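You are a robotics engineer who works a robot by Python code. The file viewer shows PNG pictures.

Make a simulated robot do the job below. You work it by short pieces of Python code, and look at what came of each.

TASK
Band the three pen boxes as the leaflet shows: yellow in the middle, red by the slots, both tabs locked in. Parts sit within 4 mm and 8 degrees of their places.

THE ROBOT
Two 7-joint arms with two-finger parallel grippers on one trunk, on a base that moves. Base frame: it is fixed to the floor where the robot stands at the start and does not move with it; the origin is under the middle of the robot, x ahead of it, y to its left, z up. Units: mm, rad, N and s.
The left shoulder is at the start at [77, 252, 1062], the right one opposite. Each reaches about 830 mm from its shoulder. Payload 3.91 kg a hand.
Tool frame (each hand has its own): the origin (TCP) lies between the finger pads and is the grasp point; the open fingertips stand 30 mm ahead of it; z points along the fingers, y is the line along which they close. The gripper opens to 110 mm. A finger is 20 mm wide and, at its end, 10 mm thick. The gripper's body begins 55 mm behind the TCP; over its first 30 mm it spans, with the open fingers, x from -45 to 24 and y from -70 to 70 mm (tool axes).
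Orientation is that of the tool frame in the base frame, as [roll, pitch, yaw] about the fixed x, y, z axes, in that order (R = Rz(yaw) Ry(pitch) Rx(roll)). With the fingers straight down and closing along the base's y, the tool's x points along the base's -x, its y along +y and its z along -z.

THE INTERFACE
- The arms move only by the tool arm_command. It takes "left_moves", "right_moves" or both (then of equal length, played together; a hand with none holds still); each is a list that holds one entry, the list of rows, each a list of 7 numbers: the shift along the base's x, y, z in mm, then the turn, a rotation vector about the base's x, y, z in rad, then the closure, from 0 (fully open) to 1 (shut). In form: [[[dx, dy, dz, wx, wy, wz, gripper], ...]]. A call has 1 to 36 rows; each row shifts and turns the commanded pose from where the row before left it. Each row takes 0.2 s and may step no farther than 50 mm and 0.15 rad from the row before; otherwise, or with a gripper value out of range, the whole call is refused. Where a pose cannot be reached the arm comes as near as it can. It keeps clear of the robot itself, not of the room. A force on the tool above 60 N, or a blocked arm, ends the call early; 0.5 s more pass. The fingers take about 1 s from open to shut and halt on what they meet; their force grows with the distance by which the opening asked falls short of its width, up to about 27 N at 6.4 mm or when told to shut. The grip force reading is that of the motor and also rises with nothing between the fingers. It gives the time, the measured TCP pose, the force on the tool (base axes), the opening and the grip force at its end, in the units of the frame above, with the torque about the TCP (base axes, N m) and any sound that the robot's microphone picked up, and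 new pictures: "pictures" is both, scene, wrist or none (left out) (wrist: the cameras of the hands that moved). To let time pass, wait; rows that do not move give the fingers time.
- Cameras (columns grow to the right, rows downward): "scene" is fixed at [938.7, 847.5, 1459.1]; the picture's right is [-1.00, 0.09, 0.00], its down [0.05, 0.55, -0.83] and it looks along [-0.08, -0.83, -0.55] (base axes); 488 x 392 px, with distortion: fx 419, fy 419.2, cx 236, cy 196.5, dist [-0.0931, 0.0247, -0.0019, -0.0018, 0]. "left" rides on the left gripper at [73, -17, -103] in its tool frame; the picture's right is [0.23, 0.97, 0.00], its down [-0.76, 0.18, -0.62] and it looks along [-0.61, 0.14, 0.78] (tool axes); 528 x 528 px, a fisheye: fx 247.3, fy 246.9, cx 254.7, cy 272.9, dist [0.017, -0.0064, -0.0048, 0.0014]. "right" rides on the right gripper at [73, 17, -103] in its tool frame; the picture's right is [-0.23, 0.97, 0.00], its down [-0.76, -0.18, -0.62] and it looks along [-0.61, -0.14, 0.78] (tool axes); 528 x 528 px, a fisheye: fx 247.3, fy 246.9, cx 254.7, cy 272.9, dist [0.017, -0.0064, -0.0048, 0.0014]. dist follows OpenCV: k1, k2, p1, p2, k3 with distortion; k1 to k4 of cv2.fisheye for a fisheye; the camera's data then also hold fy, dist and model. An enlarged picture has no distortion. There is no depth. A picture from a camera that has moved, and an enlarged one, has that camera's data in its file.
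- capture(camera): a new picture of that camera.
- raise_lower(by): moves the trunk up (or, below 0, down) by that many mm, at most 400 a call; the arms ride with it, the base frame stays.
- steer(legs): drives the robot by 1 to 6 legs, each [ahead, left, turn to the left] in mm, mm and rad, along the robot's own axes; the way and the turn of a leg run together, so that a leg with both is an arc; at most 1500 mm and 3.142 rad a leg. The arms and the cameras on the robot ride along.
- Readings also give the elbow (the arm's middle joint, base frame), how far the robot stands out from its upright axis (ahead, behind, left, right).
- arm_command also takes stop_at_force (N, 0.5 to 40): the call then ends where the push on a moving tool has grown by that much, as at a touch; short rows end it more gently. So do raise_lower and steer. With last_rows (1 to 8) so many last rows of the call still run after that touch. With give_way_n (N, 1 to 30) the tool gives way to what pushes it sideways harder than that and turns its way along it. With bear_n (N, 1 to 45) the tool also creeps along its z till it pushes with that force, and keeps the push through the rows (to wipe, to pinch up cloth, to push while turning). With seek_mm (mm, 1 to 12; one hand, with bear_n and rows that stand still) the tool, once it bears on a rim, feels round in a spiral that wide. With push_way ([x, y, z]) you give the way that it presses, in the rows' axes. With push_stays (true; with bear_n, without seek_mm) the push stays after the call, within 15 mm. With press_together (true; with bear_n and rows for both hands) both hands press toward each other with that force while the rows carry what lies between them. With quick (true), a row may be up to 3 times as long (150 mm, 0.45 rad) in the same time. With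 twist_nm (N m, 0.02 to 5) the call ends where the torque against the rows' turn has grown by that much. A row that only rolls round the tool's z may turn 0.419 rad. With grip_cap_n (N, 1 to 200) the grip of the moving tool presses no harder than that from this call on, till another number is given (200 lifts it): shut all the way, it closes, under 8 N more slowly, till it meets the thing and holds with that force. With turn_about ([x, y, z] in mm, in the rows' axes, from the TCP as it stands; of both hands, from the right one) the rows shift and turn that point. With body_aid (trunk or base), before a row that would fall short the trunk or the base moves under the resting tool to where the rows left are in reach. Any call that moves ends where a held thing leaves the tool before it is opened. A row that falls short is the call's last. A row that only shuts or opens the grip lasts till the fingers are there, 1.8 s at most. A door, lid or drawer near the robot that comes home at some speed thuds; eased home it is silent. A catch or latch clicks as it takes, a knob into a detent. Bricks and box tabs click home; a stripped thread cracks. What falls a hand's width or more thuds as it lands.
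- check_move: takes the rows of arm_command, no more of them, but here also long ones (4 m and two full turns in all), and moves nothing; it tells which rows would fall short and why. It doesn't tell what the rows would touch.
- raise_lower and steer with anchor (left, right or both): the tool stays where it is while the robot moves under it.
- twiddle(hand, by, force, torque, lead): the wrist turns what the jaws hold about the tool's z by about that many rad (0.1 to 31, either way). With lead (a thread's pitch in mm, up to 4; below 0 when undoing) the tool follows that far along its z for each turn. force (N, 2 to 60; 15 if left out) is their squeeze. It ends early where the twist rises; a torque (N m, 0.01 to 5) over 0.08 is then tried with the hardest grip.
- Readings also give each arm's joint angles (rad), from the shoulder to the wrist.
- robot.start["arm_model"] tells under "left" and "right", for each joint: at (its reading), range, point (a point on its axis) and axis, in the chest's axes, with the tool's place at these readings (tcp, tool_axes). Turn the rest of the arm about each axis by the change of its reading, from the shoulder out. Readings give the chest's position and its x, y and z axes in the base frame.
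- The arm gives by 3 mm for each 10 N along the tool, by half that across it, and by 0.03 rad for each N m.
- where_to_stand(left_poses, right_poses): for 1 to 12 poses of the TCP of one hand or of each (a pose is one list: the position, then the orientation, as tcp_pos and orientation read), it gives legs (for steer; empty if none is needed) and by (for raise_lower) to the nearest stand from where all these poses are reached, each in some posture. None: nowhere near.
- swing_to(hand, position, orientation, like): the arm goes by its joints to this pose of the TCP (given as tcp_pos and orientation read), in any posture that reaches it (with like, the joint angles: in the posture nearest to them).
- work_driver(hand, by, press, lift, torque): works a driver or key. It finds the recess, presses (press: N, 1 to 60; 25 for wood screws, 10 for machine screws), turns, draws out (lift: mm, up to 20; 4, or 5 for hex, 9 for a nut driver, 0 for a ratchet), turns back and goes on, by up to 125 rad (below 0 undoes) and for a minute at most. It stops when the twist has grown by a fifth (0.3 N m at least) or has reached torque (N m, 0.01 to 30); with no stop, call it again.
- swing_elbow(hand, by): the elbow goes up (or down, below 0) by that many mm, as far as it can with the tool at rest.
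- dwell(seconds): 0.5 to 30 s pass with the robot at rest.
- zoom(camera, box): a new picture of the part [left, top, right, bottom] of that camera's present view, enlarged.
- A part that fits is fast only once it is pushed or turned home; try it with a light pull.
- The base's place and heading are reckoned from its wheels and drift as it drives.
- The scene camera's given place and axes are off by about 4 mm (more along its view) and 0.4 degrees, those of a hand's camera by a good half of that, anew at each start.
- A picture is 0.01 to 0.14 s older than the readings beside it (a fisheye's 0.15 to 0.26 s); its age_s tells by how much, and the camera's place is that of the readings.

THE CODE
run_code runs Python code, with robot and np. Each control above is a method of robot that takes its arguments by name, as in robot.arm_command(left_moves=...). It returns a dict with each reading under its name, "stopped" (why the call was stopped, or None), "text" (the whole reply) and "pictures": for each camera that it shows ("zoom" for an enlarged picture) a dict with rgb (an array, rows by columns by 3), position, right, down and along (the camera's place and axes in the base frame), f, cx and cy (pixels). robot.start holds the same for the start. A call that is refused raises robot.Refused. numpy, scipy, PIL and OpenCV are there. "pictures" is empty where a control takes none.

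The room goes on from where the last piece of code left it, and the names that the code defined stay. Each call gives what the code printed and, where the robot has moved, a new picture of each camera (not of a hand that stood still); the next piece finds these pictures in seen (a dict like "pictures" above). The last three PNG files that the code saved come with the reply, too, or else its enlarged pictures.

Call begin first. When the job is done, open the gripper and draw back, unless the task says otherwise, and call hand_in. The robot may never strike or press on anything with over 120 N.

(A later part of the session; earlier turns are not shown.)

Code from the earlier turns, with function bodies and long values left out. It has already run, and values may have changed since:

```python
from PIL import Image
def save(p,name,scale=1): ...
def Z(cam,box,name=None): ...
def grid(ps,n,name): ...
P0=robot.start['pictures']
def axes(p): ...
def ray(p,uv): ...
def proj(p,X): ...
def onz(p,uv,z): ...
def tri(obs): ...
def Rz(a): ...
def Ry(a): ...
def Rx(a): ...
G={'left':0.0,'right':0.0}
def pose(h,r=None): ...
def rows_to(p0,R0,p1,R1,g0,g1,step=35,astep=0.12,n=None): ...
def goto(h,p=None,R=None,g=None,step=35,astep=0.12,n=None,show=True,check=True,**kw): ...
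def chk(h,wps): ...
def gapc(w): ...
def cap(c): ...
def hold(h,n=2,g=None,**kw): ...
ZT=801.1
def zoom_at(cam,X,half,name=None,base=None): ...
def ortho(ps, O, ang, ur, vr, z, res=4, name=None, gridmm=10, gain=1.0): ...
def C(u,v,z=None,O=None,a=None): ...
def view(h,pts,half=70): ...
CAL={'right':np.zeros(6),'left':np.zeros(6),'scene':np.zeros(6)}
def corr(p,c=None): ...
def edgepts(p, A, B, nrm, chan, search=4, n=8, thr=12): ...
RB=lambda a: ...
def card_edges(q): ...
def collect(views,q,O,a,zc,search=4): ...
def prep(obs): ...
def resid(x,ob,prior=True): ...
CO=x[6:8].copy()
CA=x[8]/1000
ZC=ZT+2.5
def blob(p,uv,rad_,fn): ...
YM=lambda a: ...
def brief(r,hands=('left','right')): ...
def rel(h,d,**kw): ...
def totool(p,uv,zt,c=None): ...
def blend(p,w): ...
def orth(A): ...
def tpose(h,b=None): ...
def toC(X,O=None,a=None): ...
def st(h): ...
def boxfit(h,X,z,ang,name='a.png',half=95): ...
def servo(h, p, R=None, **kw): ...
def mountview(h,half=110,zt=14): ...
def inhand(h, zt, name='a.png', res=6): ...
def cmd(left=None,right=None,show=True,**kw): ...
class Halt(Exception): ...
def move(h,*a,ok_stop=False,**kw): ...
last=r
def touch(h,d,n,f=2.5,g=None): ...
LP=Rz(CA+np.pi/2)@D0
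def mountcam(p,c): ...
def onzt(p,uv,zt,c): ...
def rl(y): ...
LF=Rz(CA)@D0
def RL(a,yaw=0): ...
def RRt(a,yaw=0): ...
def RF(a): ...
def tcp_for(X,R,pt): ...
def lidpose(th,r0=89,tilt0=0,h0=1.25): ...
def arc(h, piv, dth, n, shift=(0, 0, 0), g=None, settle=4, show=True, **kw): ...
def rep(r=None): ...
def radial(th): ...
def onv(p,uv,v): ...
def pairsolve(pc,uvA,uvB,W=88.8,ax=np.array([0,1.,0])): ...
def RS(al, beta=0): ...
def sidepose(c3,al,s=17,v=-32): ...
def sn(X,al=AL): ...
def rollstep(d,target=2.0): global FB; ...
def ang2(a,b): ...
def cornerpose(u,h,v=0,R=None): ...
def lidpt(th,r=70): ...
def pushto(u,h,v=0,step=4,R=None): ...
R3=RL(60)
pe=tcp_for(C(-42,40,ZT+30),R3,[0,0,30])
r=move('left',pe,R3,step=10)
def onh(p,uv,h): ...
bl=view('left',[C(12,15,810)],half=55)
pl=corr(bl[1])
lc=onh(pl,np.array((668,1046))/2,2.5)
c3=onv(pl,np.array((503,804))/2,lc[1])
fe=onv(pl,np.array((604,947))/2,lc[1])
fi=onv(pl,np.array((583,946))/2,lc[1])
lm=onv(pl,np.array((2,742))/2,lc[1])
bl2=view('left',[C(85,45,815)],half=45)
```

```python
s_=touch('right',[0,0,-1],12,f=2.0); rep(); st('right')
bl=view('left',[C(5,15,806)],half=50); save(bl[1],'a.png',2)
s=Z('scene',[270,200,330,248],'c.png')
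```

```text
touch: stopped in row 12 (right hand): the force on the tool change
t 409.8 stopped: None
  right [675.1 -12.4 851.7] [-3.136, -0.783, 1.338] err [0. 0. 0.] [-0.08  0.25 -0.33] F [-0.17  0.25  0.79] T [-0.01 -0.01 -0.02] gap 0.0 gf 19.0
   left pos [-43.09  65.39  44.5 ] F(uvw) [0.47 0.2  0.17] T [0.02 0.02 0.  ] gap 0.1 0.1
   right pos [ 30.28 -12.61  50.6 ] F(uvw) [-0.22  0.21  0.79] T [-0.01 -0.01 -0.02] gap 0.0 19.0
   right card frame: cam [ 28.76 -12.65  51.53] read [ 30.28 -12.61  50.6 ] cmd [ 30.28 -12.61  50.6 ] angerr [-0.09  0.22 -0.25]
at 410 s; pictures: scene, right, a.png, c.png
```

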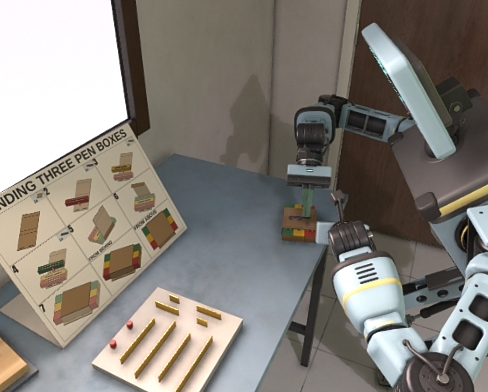

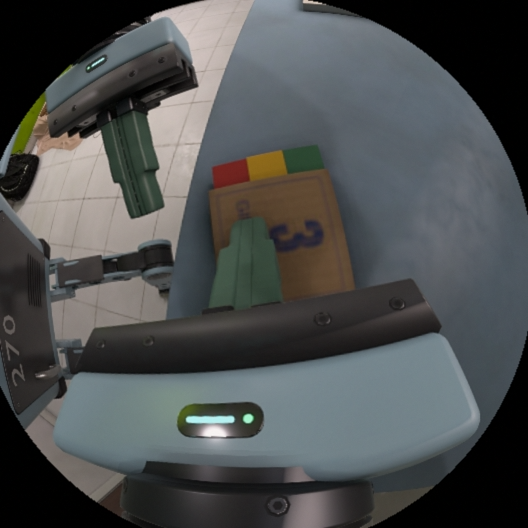

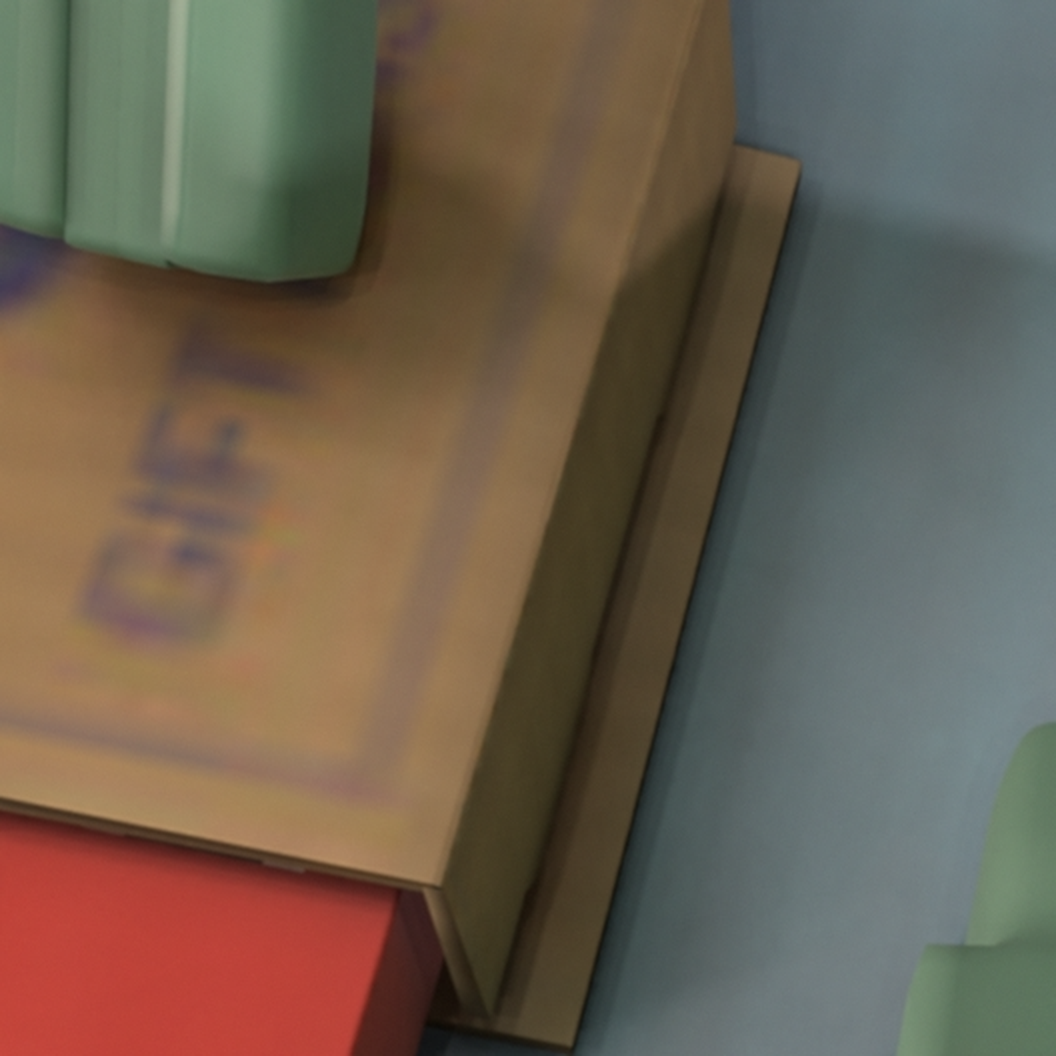

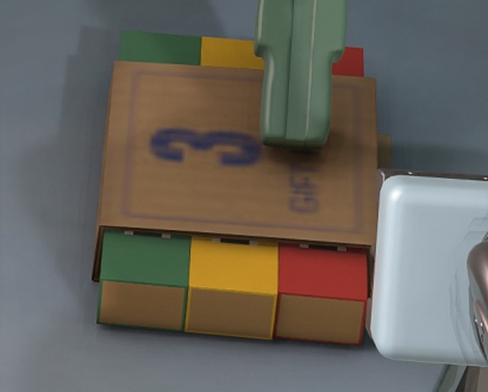

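```python
pl=corr(bl[1])
lc=onh(pl,np.array((573,1048))/2,2.5); lr=onh(pl,np.array((801,161))/2,2.5); print('lip L',lc,'lip R',lr)
def ulip(X): return X[0]-(lc[0]+(lr[0]-lc[0])*(X[1]-lc[1])/(lr[1]-lc[1]))
for n,uv in (('tab L',(537,884)),('tab L mid',(575,745)),('tab R',(664,414))):
    X=onh(pl,np.array(uv)/2,2.5); print(n,X,ulip(X))
c3=onv(pl,np.array((440,886))/2,lc[1]); fe=onv(pl,np.array((494,1015))/2,lc[1]); lm=onv(pl,np.array((2,797))/2,lc[1])
print(c3-[lc[0],0,0],fe-[lc[0],0,0],'flap',ang2(c3,fe),np.linalg.norm(fe-c3),'lid',ang2(lm,c3))
vr=view('right',[C(45,10,825)],half=110)
o=ortho([corr(p) for p in vr],CO,CA,(-20,110),(-60,90),ZT+26,5,'a.png',gain=1.3)
R4=RL(52)
def spanpose(u,v,h): return tcp_for(C(u,v,ZT+h),R4,[-10,0,30])
r=chk('left',[(spanpose(-40,100,50),R4),(spanpose(46,95,50),R4),(spanpose(46,60,35),R4),(spanpose(46,22,6),R4)])
```

```text
lip L [-4.55 49.72  2.5 ] lip R [ -5.72 -39.59   2.5 ]
tab L [ 0.9  36.89  2.5 ] 5.620329118232333
tab L mid [ 0.73 24.27  2.5 ] 5.61270050468697
tab R [ 0.39 -8.87  2.5 ] 5.709892040967767
[ 7.44 49.72 24.75] [ 5.51 49.72  5.83] flap 264.1980236579866 19.016912488831267 lid 180.9998732770313
every row is in reach
at 410 s; pictures: scene, a.png
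```

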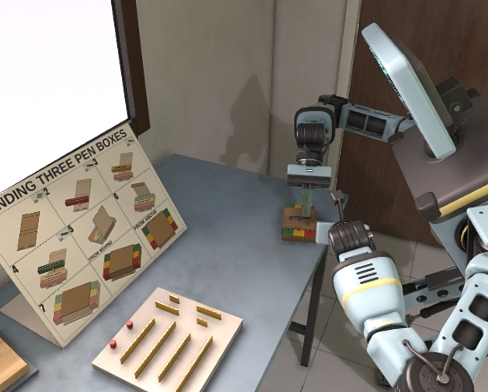

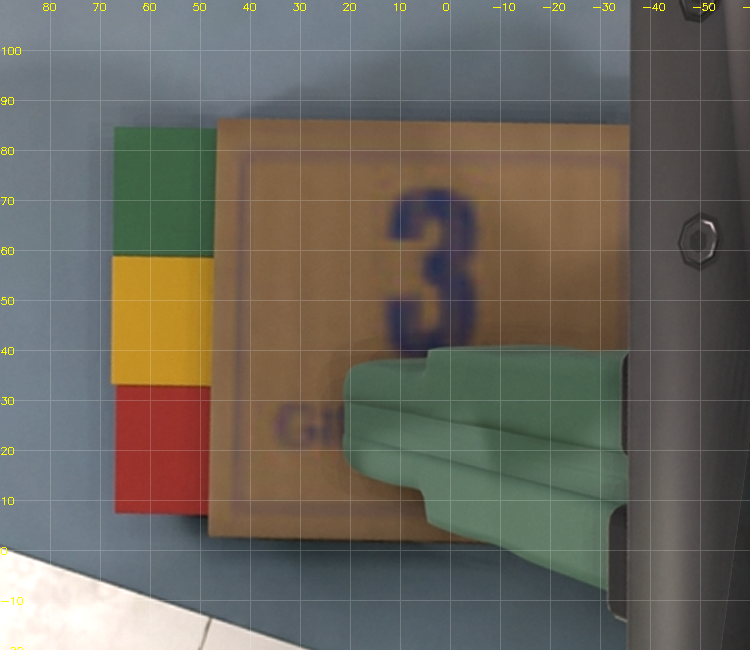

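```python
R4=RL(52,yaw=-0.8)
r=move('left',spanpose(-40,100,50),R4,step=12,show=False)
r=move('left',spanpose(44.5,95,50),R4,g=gapc(106),step=12,show=False,settle=4)
r=move('left',spanpose(44.5,50,35),R4,step=8,show=False); st('left'); rep()
vl=view('left',[C(45,25,820)],half=120); save(vl[1],'b.png',2)
o=ortho([corr(p) for p in vl],CO,CA,(-20,110),(-60,90),ZT+24.7,5,'a.png',gain=1.2)
```

```text
left card frame: cam [43.79 67.79 61.19] read [44.34 66.46 61.8 ] cmd [44.74 67.48 61.35] angerr [0.04 0.38 0.28]
   left pos [44.34 66.46 61.8 ] F(uvw) [ 0.36  0.05 -0.09] T [-0.02  0.01  0.03] gap 105.5 0.0
   right pos [ 30.26 -12.51  50.7 ] F(uvw) [-0.17 -0.06  0.19] T [0.03 0.07 0.02] gap 0.0 18.6
at 416 s; pictures: scene, left, b.png, a.png
```

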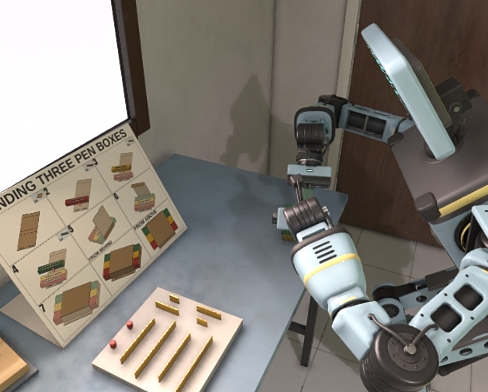

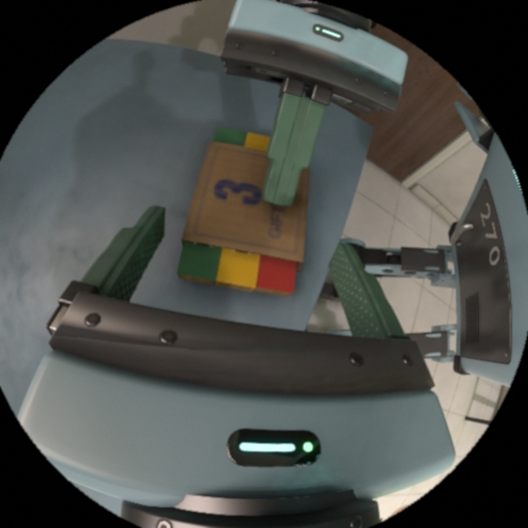

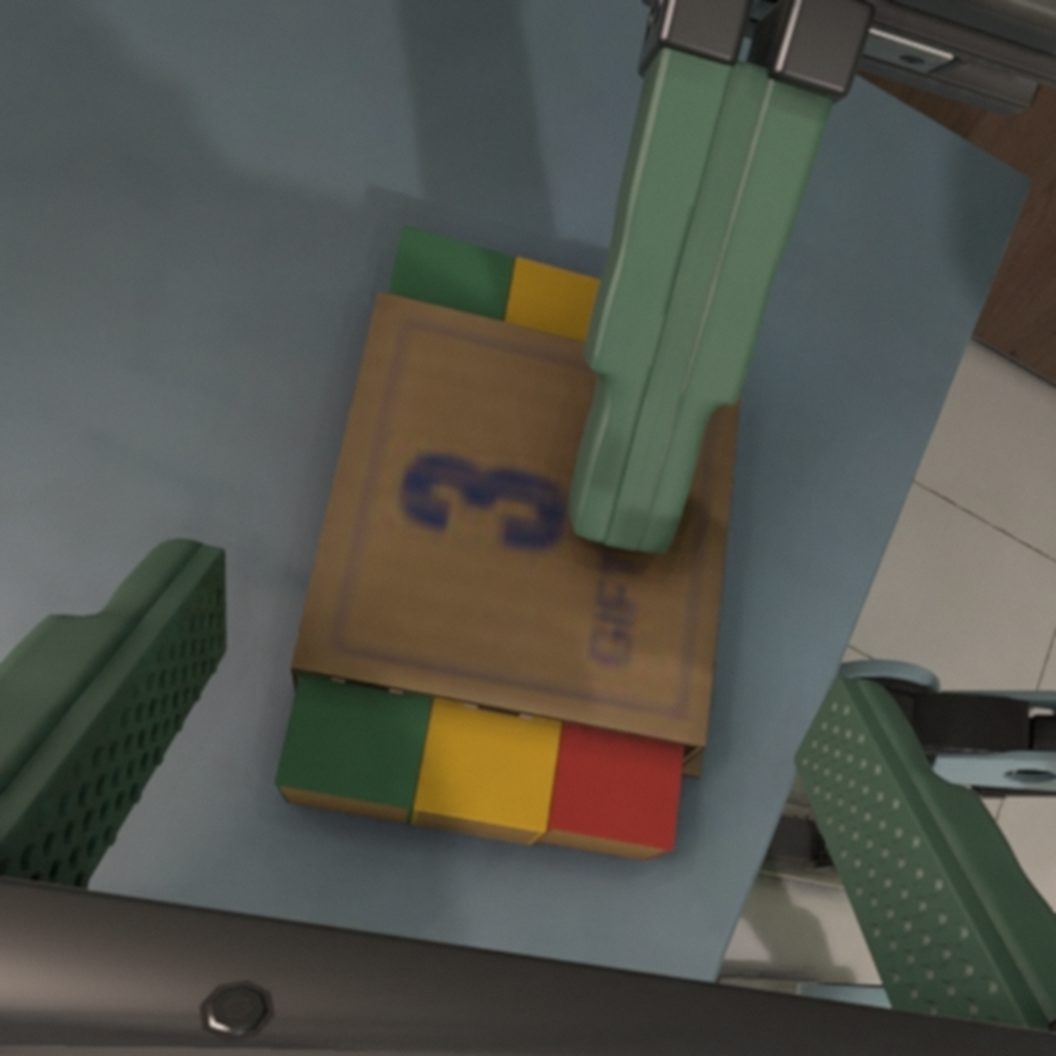

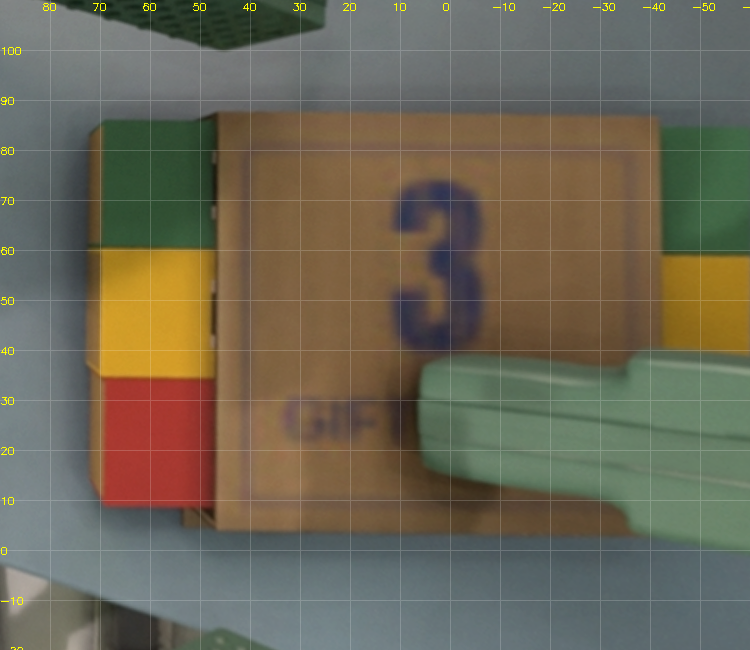

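```python
r=move('left',spanpose(46.3,28,18),R4,step=6,show=False); st('left')
r=servo('left',spanpose(45.5,18,7.0),R4,step=3,show=False); st('left'); rep()
vl=view('left',[C(45,25,820)],half=120); save(vl[1],'b.png',2)
pm=mountcam(vl[1],CAL['left'])
o=ortho([corr(p) for p in vl],CO,CA,(-20,110),(-60,90),ZT+24.7,5,'a.png',gain=1.2)
```

```text
left card frame: cam [46.46 45.97 45.25] read [46.91 46.53 44.2 ] cmd [46.54 45.48 44.35] angerr [0.19 0.35 0.28]
   left card frame: cam [45.82 35.33 34.43] read [47.66 35.53 33.6 ] cmd [45.65 34.77 32.87] angerr [0.12 0.31 0.18]
   left pos [47.66 35.53 33.6 ] F(uvw) [-0.09 -0.05  0.09] T [-0.02 -0.02 -0.01] gap 105.5 0.0
   right pos [ 30.26 -12.51  50.6 ] F(uvw) [-0.44  0.41  0.36] T [-0.01  0.03 -0.02] gap 0.0 19.0
at 420 s; pictures: scene, left, b.png, a.png
```

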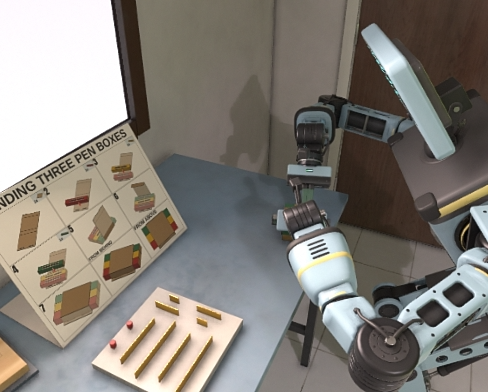

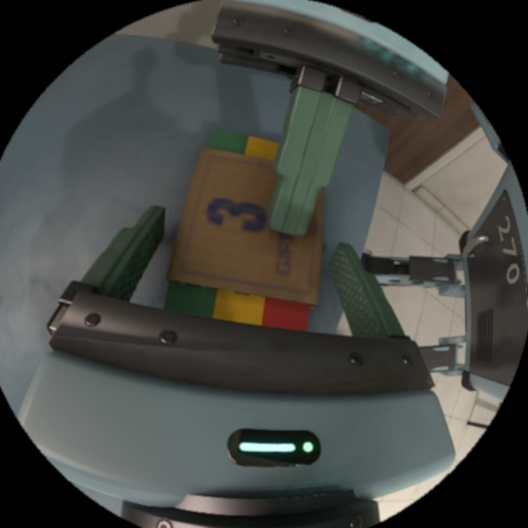

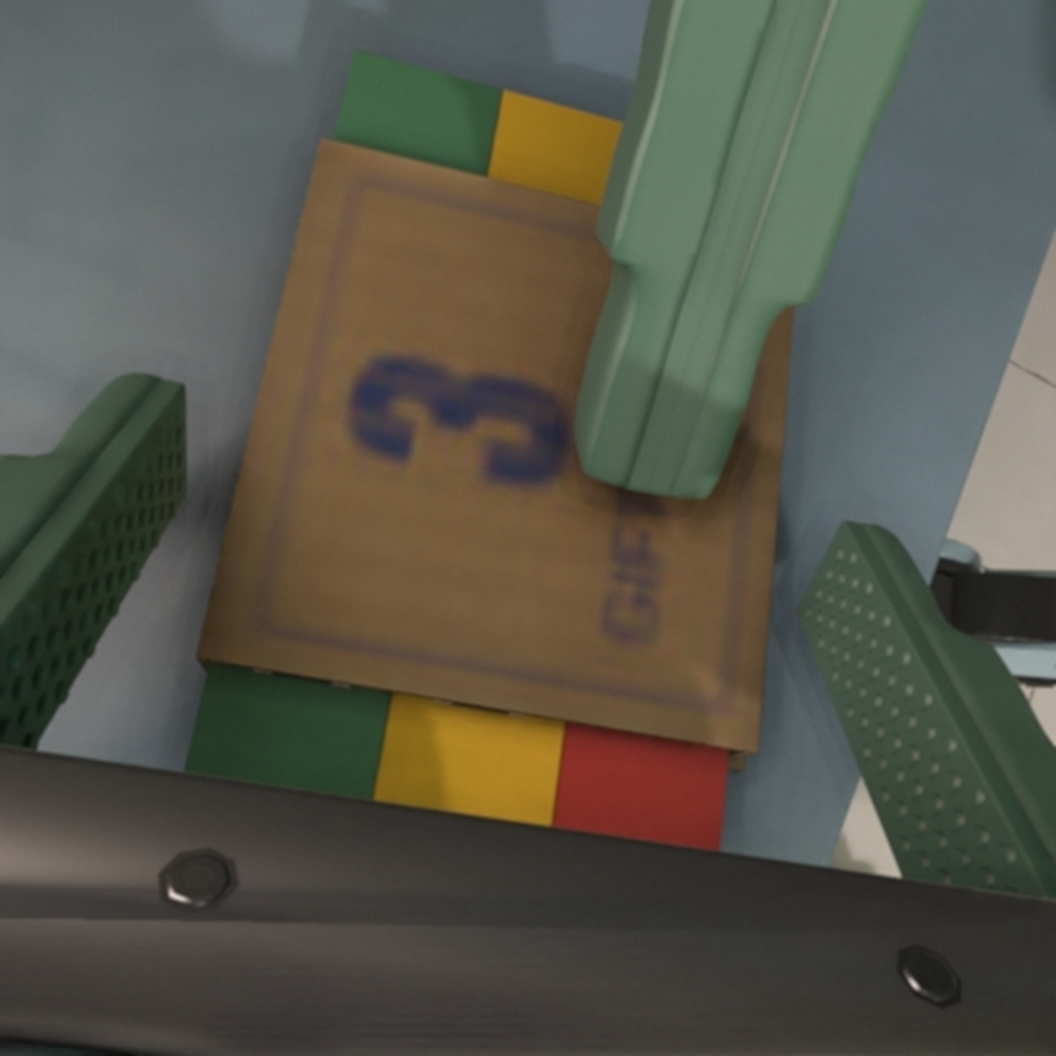

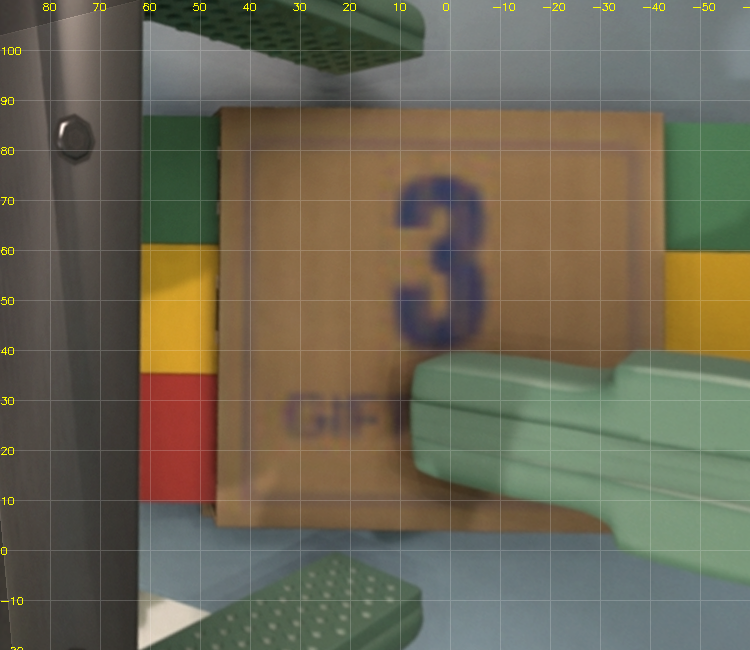

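```python
r=cmd(left=[[0,0,0,0,0,0,gapc(w)] for w in (101,97,94,91,88.5,88.5,88.5)],grip_cap_n=8,show=False); rep()
r=cmd(left=[[0,0,0,0,0,0,gapc(w)] for w in (85,83,81,81,81,81)],grip_cap_n=8,show=False); rep()
vl=view('left',[C(45,25,820)],half=120); save(vl[1],'b.png',2)
vr=view('right',[C(10,25,820)],half=70); save(vr[1],'a.png',2)
```

```text
left pos [47.66 35.53 33.6 ] F(uvw) [ 0.15 -0.03 -0.08] T [-0.01 -0.    0.  ] gap 90.7 0.0
   right pos [ 30.26 -12.51  50.6 ] F(uvw) [-0.22 -0.03  0.38] T [0.   0.03 0.  ] gap 0.0 18.7
   left pos [48.05 35.62 33.5 ] F(uvw) [ 0.32 -0.05  0.22] T [-0.01 -0.01  0.06] gap 85.8 6.7
   right pos [ 30.38 -12.59  50.7 ] F(uvw) [ 0.11 -0.1   0.61] T [ 0.03 -0.01  0.  ] gap 0.0 18.4
at 424 s; pictures: scene, left, b.png, a.png
```

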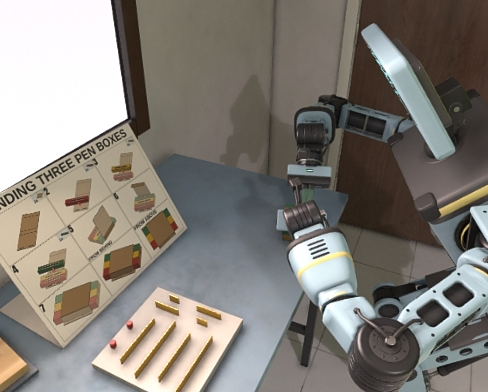

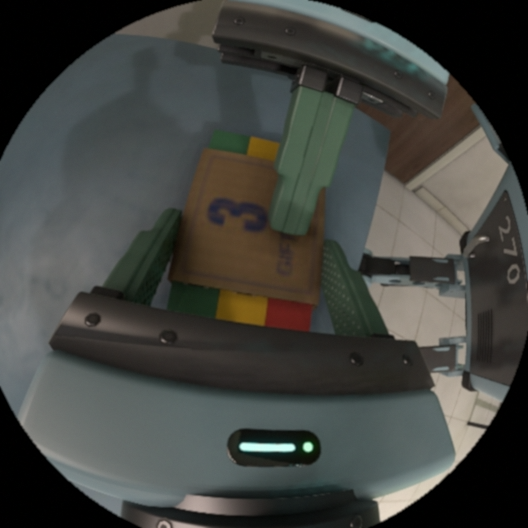

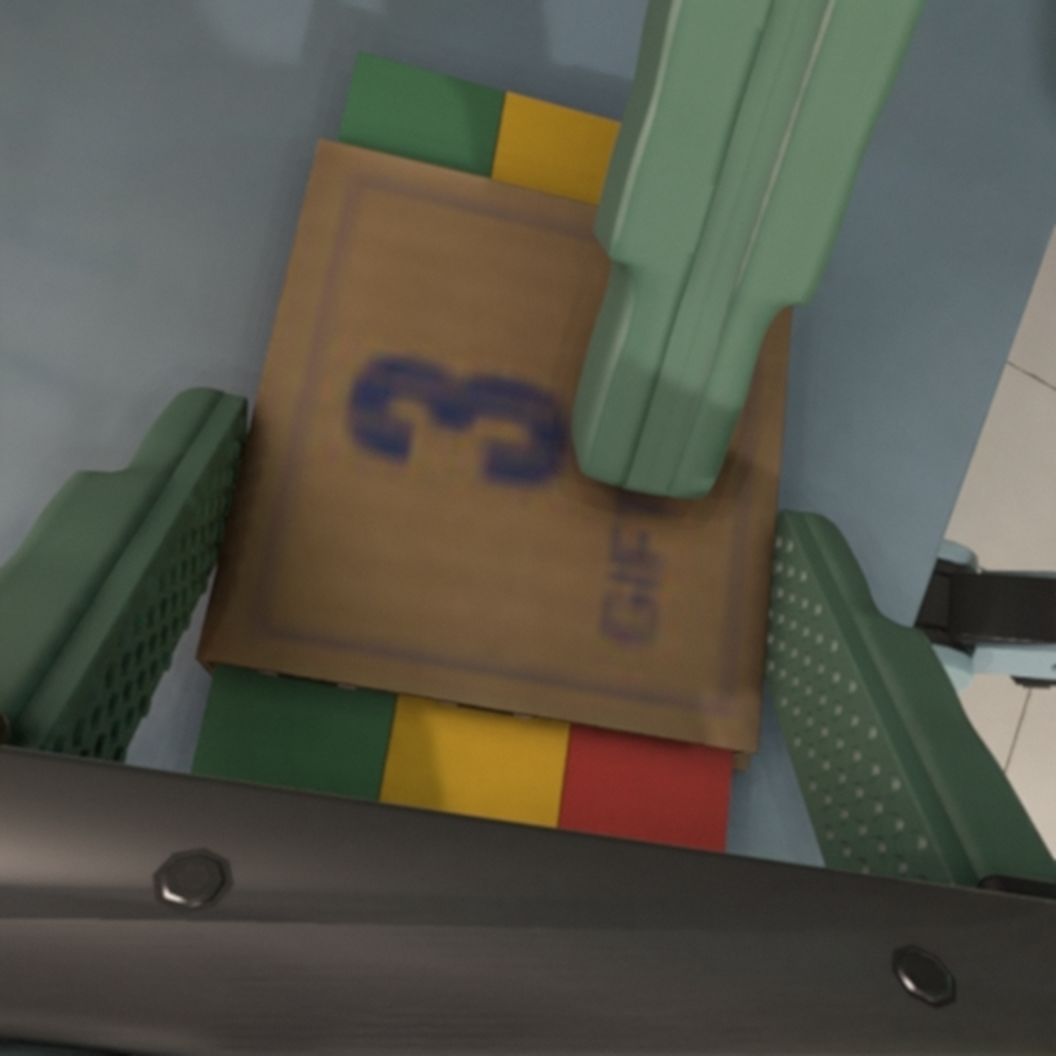

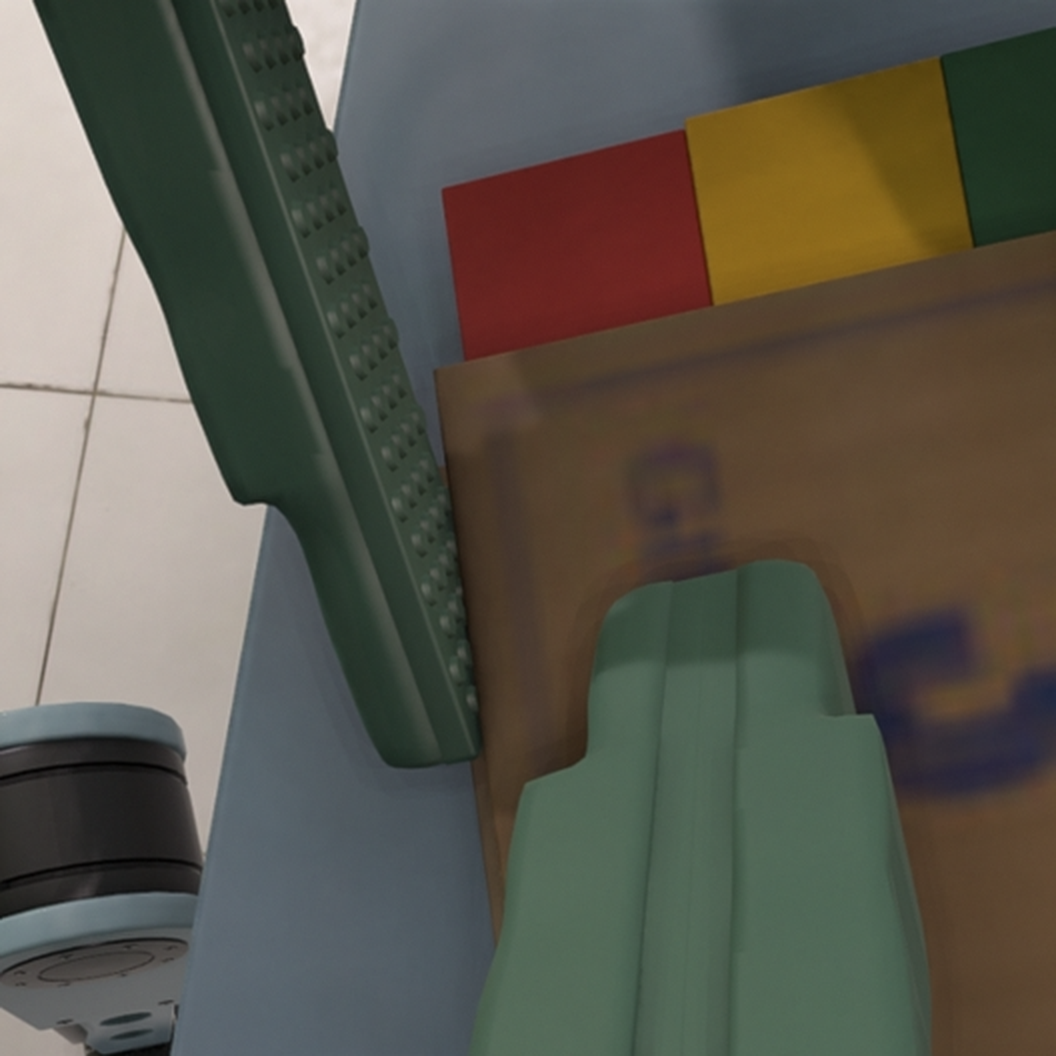

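```python
def extra(r): return [l for l in r['text'].split('\n') if not any(l.startswith(s) for s in ('time','left_','right_','trunk travel','robot x','stands out','chest ','right joints allow','left joints allow'))]
for i in range(12):
    fl=last['left_mean force'][2]
    dl=-0.5 if (fl<1.0 and i<6) else 0
    r=cmd(right=[[0,0,-0.7,0,0,0,1.0]]+[[0,0,0,0,0,0,1.0]]*4,left=[[0,0,dl,0,0,0,G['left']]]+[[0,0,0,0,0,0,G['left']]]*4,show=False)
    f=Rz(CA).T@np.array(r['right_mean force']); fl=Rz(CA).T@np.array(r['left_mean force'])
    print(i,'R',toC(r['right_tcp_pos']),f,'L',toC(r['left_tcp_pos']),fl,r['left_finger_gap'],extra(r))
    if f[2]>12 or extra(r): break
```

```text
0 R [ 30.28 -12.61  50.4 ] [-0.07  0.56  2.08] L [47.96 35.59 33.4 ] [ 0.44 -0.13 -0.38] 85.8 []
1 R [ 30.28 -12.61  50.1 ] [0.7  0.57 1.96] L [47.96 35.59 33.1 ] [ 0.32 -0.35  2.05] 85.8 []
2 R [ 30.78 -13.01  50.3 ] [-1.25 -0.01  2.75] L [47.72 34.82 32.9 ] [ 0.74 -0.44  2.42] 85.8 []
3 R [ 30.78 -13.01  50.1 ] [-1.76 -0.41  4.54] L [47.6 34.9 32.9] [1.25 0.03 1.88] 85.8 ['heard: click, click']
at 428 s; pictures: scene
```

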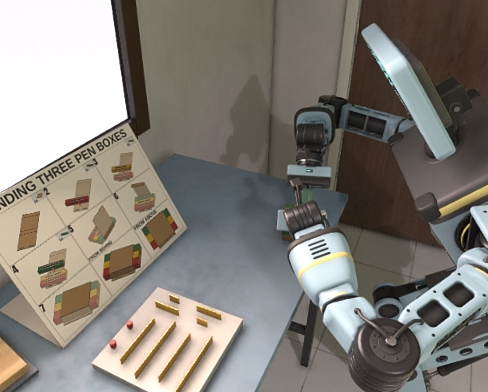

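```python
for i in range(6):
    r=cmd(right=[[0,0,-0.7,0,0,0,1.0]]+[[0,0,0,0,0,0,1.0]]*4,show=False)
    f=Rz(CA).T@np.array(r['right_mean force']); print(i,'R',toC(r['right_tcp_pos']),f,extra(r))
    if f[2]>9: break
r=cmd(left=[[0,0,0,0,0,0,gapc(w)] for w in (86,90,95,100,104,104,104)],show=False); rep()
r=move('left',spanpose(45.5,50,35),R4,step=6,show=False)
r=move('left',spanpose(44.5,95,55),R4,step=12,show=False)
r=move('left',tcp_for(C(-50,85,ZT+50),R3,[0,0,30]),R3,g=1.0,step=12,show=False,settle=4)
r=move('left',tcp_for(C(-52,40,ZT+30),R3,[0,0,30]),R3,step=12,show=False)
b0=view('left',[C(3,15,806)],half=50); save(b0[1],'a.png',2)
r=cmd(right=[[0,0,1,0,0,0,1.0]]*12+[[0,0,0,0,0,0,1.0]]*4,show=False); rep()
bl=view('left',[C(3,15,806)],half=50); save(bl[1],'b.png',2)
s=Z('scene',[270,200,330,248],'c.png')
```

```text
0 R [ 30.81 -13.11  50.  ] [-2.21 -0.74  6.63] []
1 R [ 30.81 -13.11  50.  ] [-1.78 -0.6   6.67] []
2 R [ 30.71 -13.13  49.9 ] [-1.68 -0.81  8.9 ] []
3 R [ 30.73 -13.23  49.8 ] [-1.62 -0.88 10.96] []
   left pos [47.19 34.91 32.9 ] F(uvw) [0.24 0.02 0.2 ] T [0.03 0.04 0.  ] gap 103.5 0.0
   right pos [ 29.43 -12.91  49.3 ] F(uvw) [-1.82 -0.7  10.14] T [0.12 0.05 0.04] gap 0.0 18.9
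   left pos [-50.69  67.25  45.3 ] F(uvw) [ 0.01 -0.27 -0.12] T [ 0.   -0.01 -0.01] gap 0.0 9.5
   right pos [ 31.25 -13.72  56.6 ] F(uvw) [ 0.07 -0.25  0.06] T [ 0.   -0.02 -0.03] gap 0.0 19.0
at 449 s; pictures: scene, right, left, a.png, b.png, c.png
```

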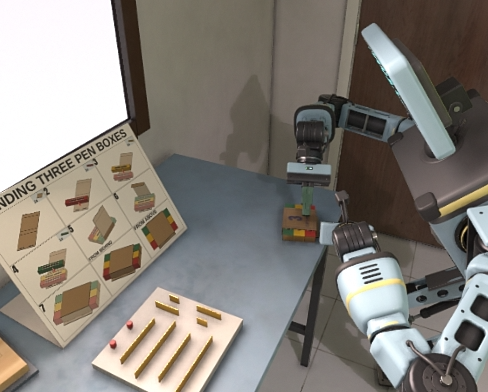

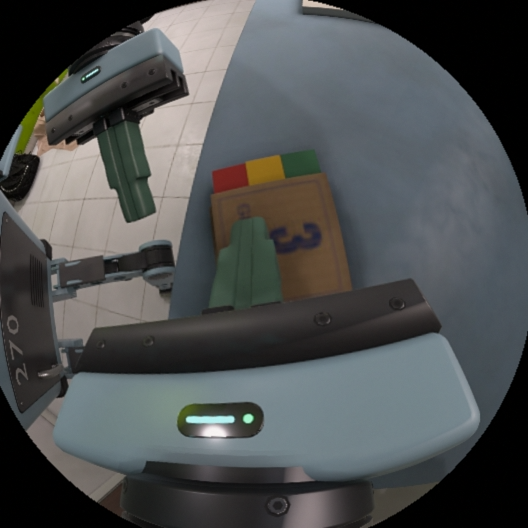

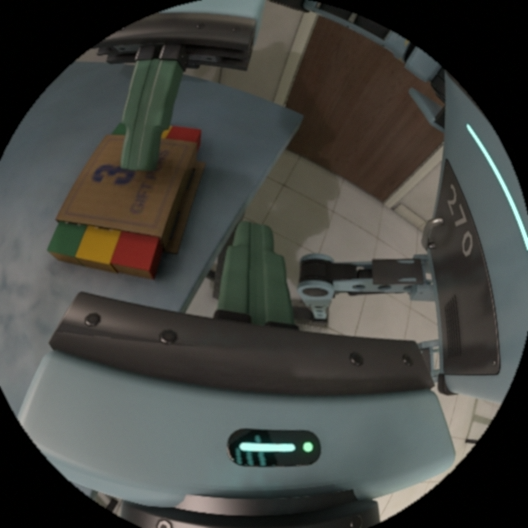

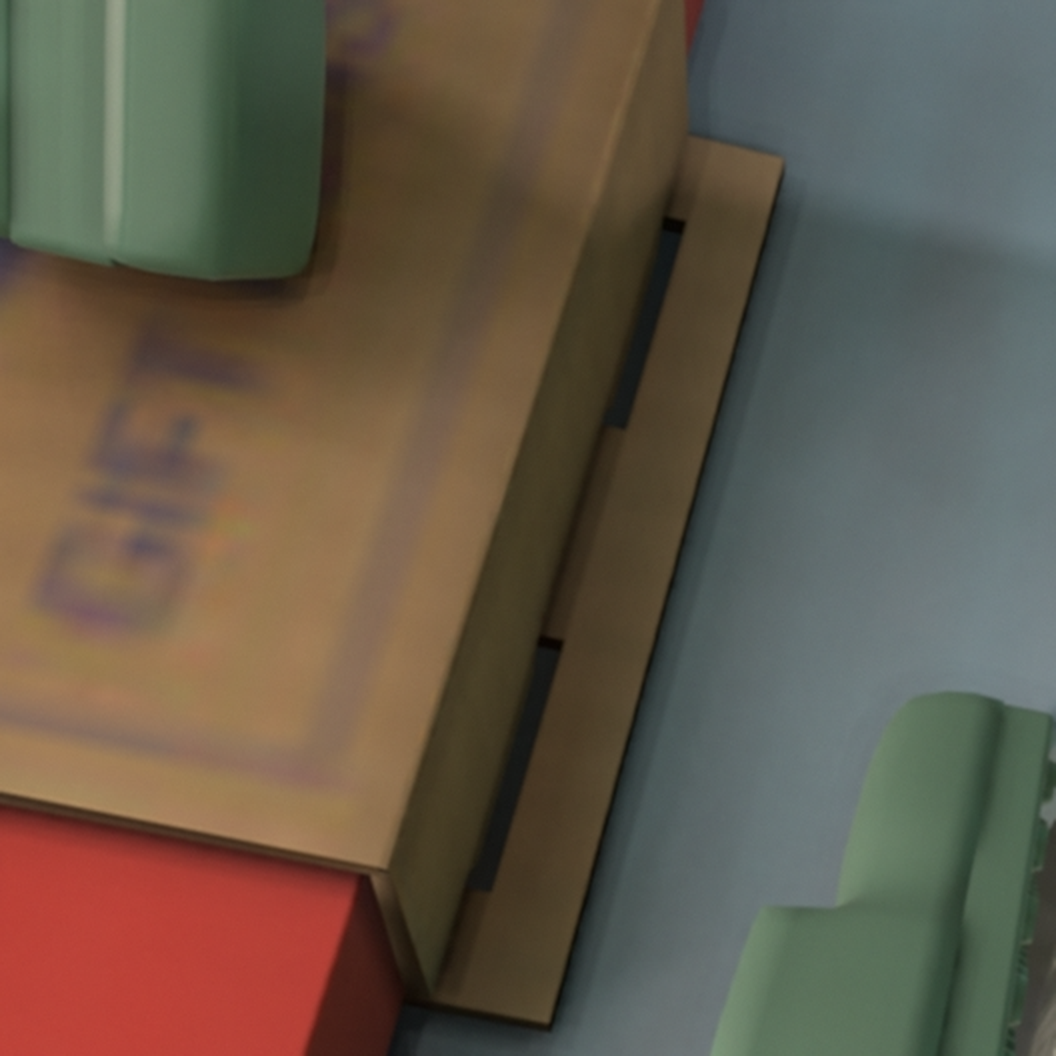

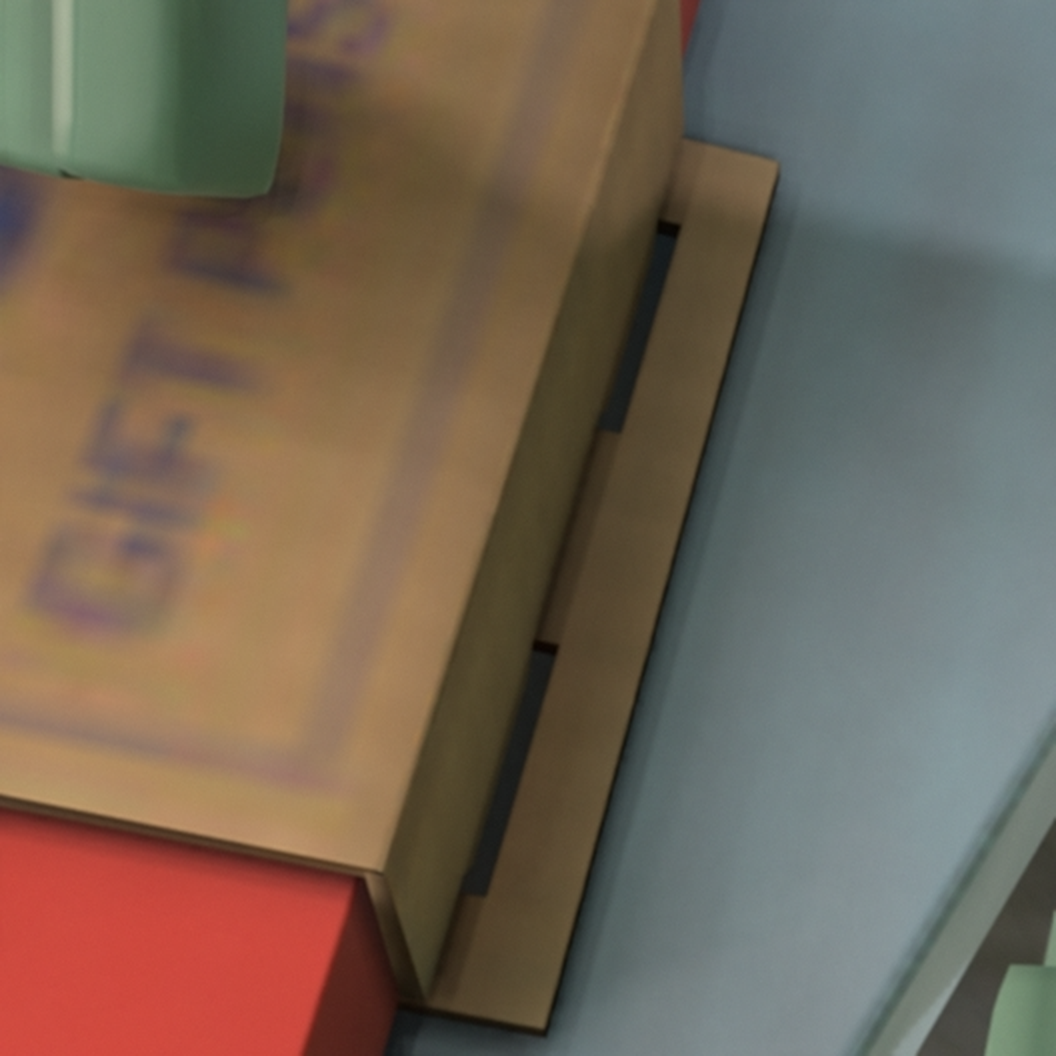

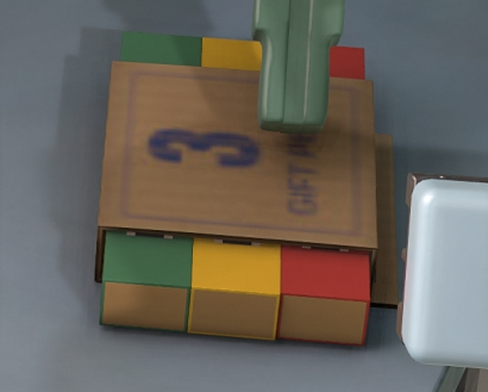

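```python
r=rel('right',[0,0,40],step=10,show=False)
r=move('right',C(60,-220,950),RRt(20),g=0.0,step=25,show=False); print(extra(r))
r=move('left',C(-30,60,900),RL(30),g=0.0,step=20,show=False)
r=move('left',C(50,0,895),LP,step=20,show=False); st('left')
r=robot.dwell(seconds=10); last=r; print(extra(r))
vl=view('left',[C(45,-20,820)],half=110)
o=ortho([corr(p) for p in vl],CO,CA,(-15,105),(-80,80),ZT+22.3,6,'a.png',gain=1.2,gridmm=10)
r=move('left',C(15,0,880),LF,step=20,show=False); st('left')
vf=view('left',[C(5,0,808)],half=75); save(vf[1],'b.png',2)
o=ortho([corr(p) for p in vf],CO,CA,(-15,50),(-80,80),ZC,6,'c.png',gain=1.3)
```

```text
[]
   left card frame: cam [51.23  0.55 94.18] read [51.02  1.73 94.5 ] cmd [50.  -0.  93.9] angerr [ 0.12 -0.08  0.11]
[]
   left card frame: cam [15.62  3.52 78.55] read [15.04  2.59 79.1 ] cmd [15.  -0.  78.9] angerr [-0.02 -0.24  0.29]
at 470 s; pictures: scene, right, left, a.png, b.png, c.png
```

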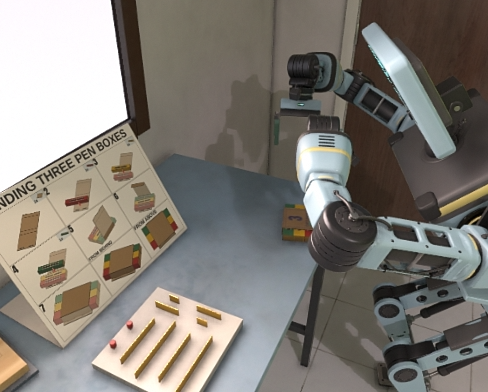

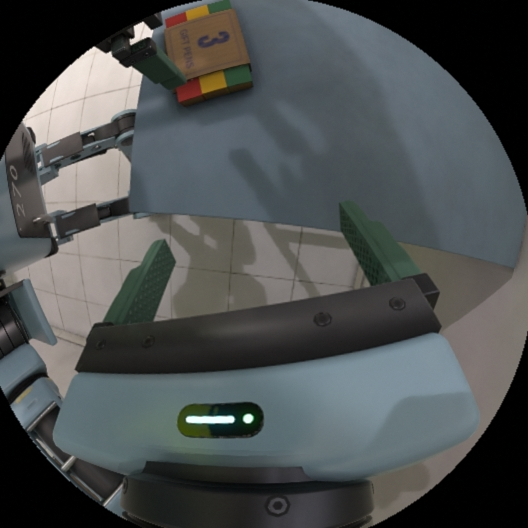

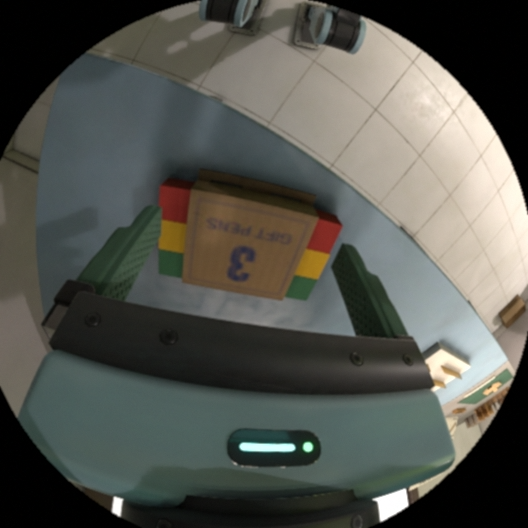

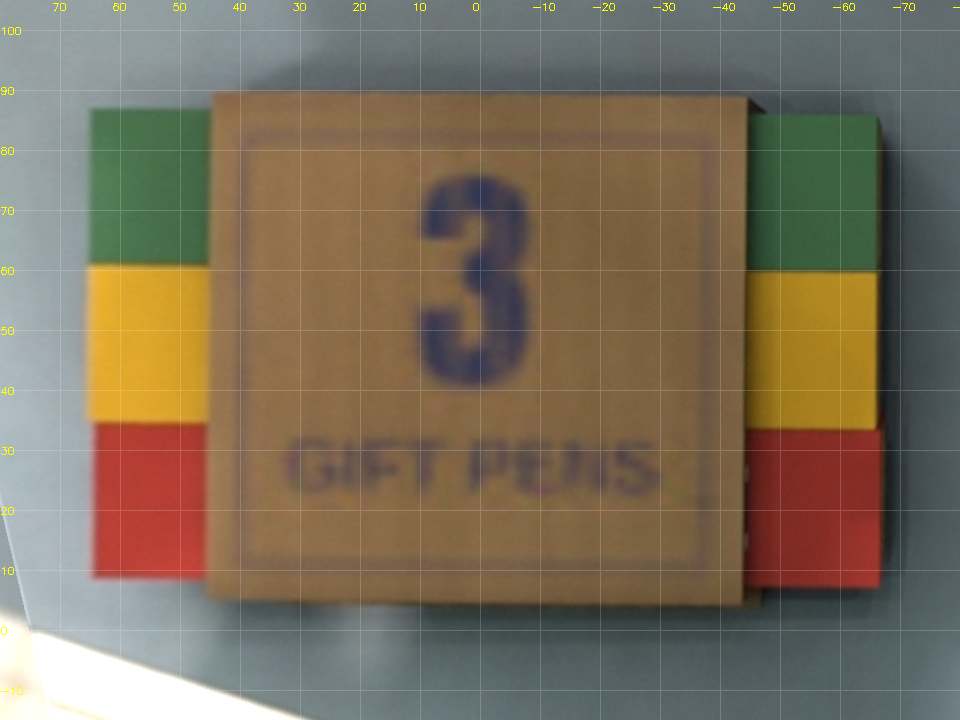

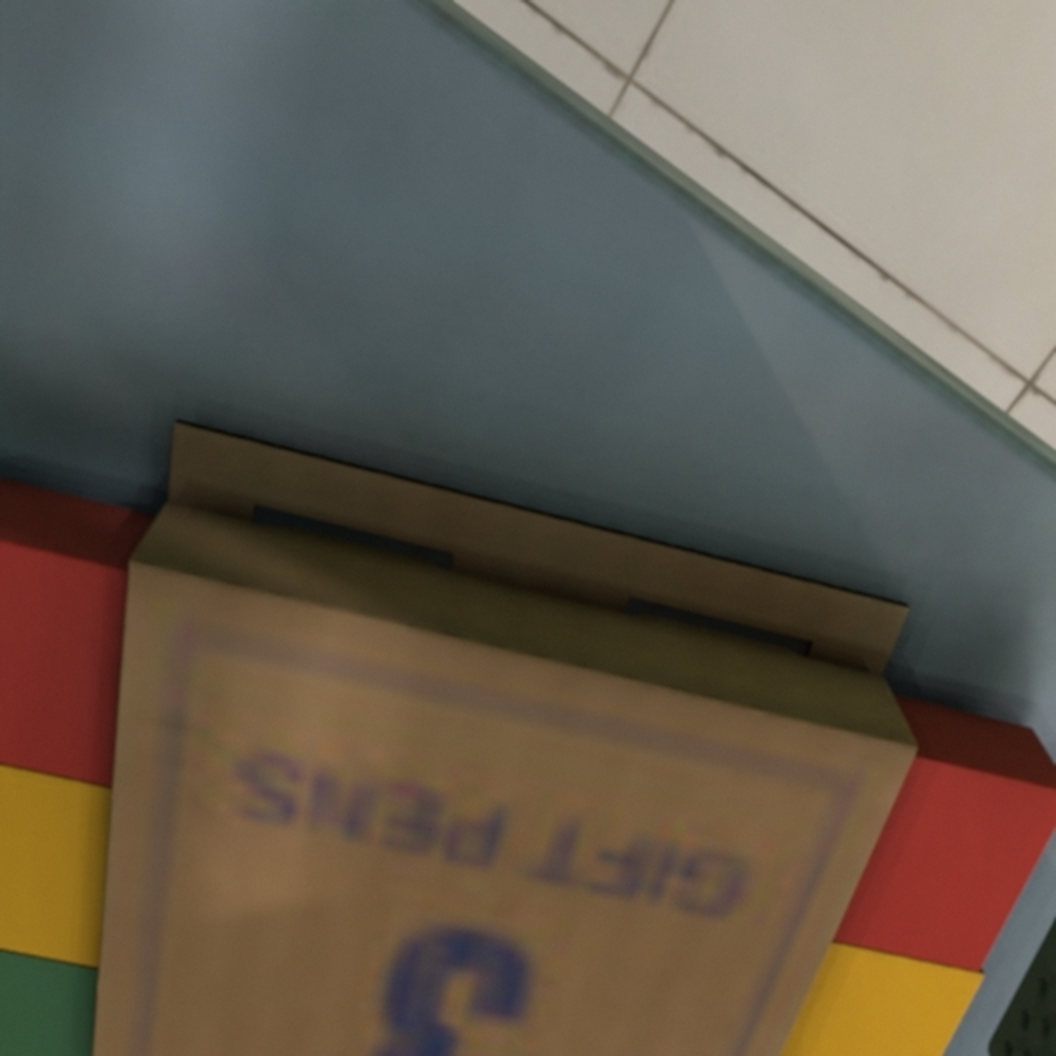

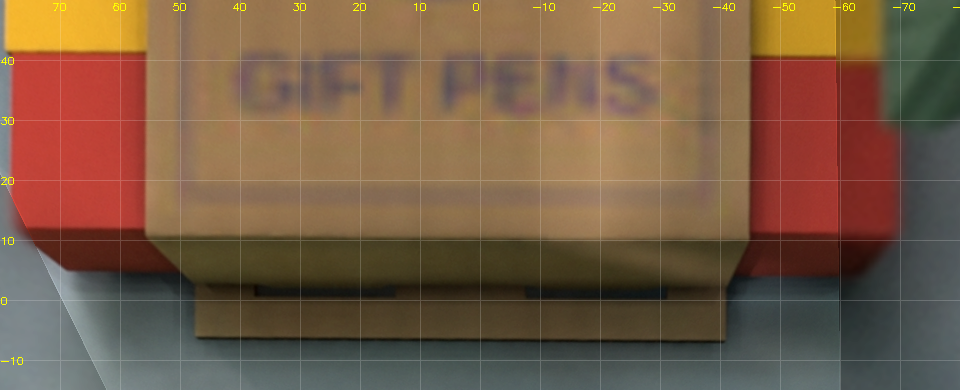

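```python
r=move('left',C(15,60,930),LF,step=20,show=False)
r=move('left',C(-10,260,990),LF,step=25,show=False)
r=move('right',C(0,-260,990),RRt(10),step=25,show=False)
r=robot.dwell(seconds=15); last=r; rep()
s=Z('scene',[268,195,332,247],'a.png')
now=cap('scene'); Image.fromarray(np.hstack([P0['scene']['rgb'],now['rgb']]).astype(np.uint8)).save('b.png')
```

```text
left pos [-10.19 261.63 187.9 ] F(uvw) [0.04 0.03 0.02] T [ 0.03 -0.    0.02] gap 110.0 0.0
   right pos [  -0.66 -259.98  191.2 ] F(uvw) [ 0.02 -0.03  0.04] T [ 0.   -0.01  0.01] gap 109.9 0.1
at 491 s; pictures: scene, right, left, a.png, b.png
```

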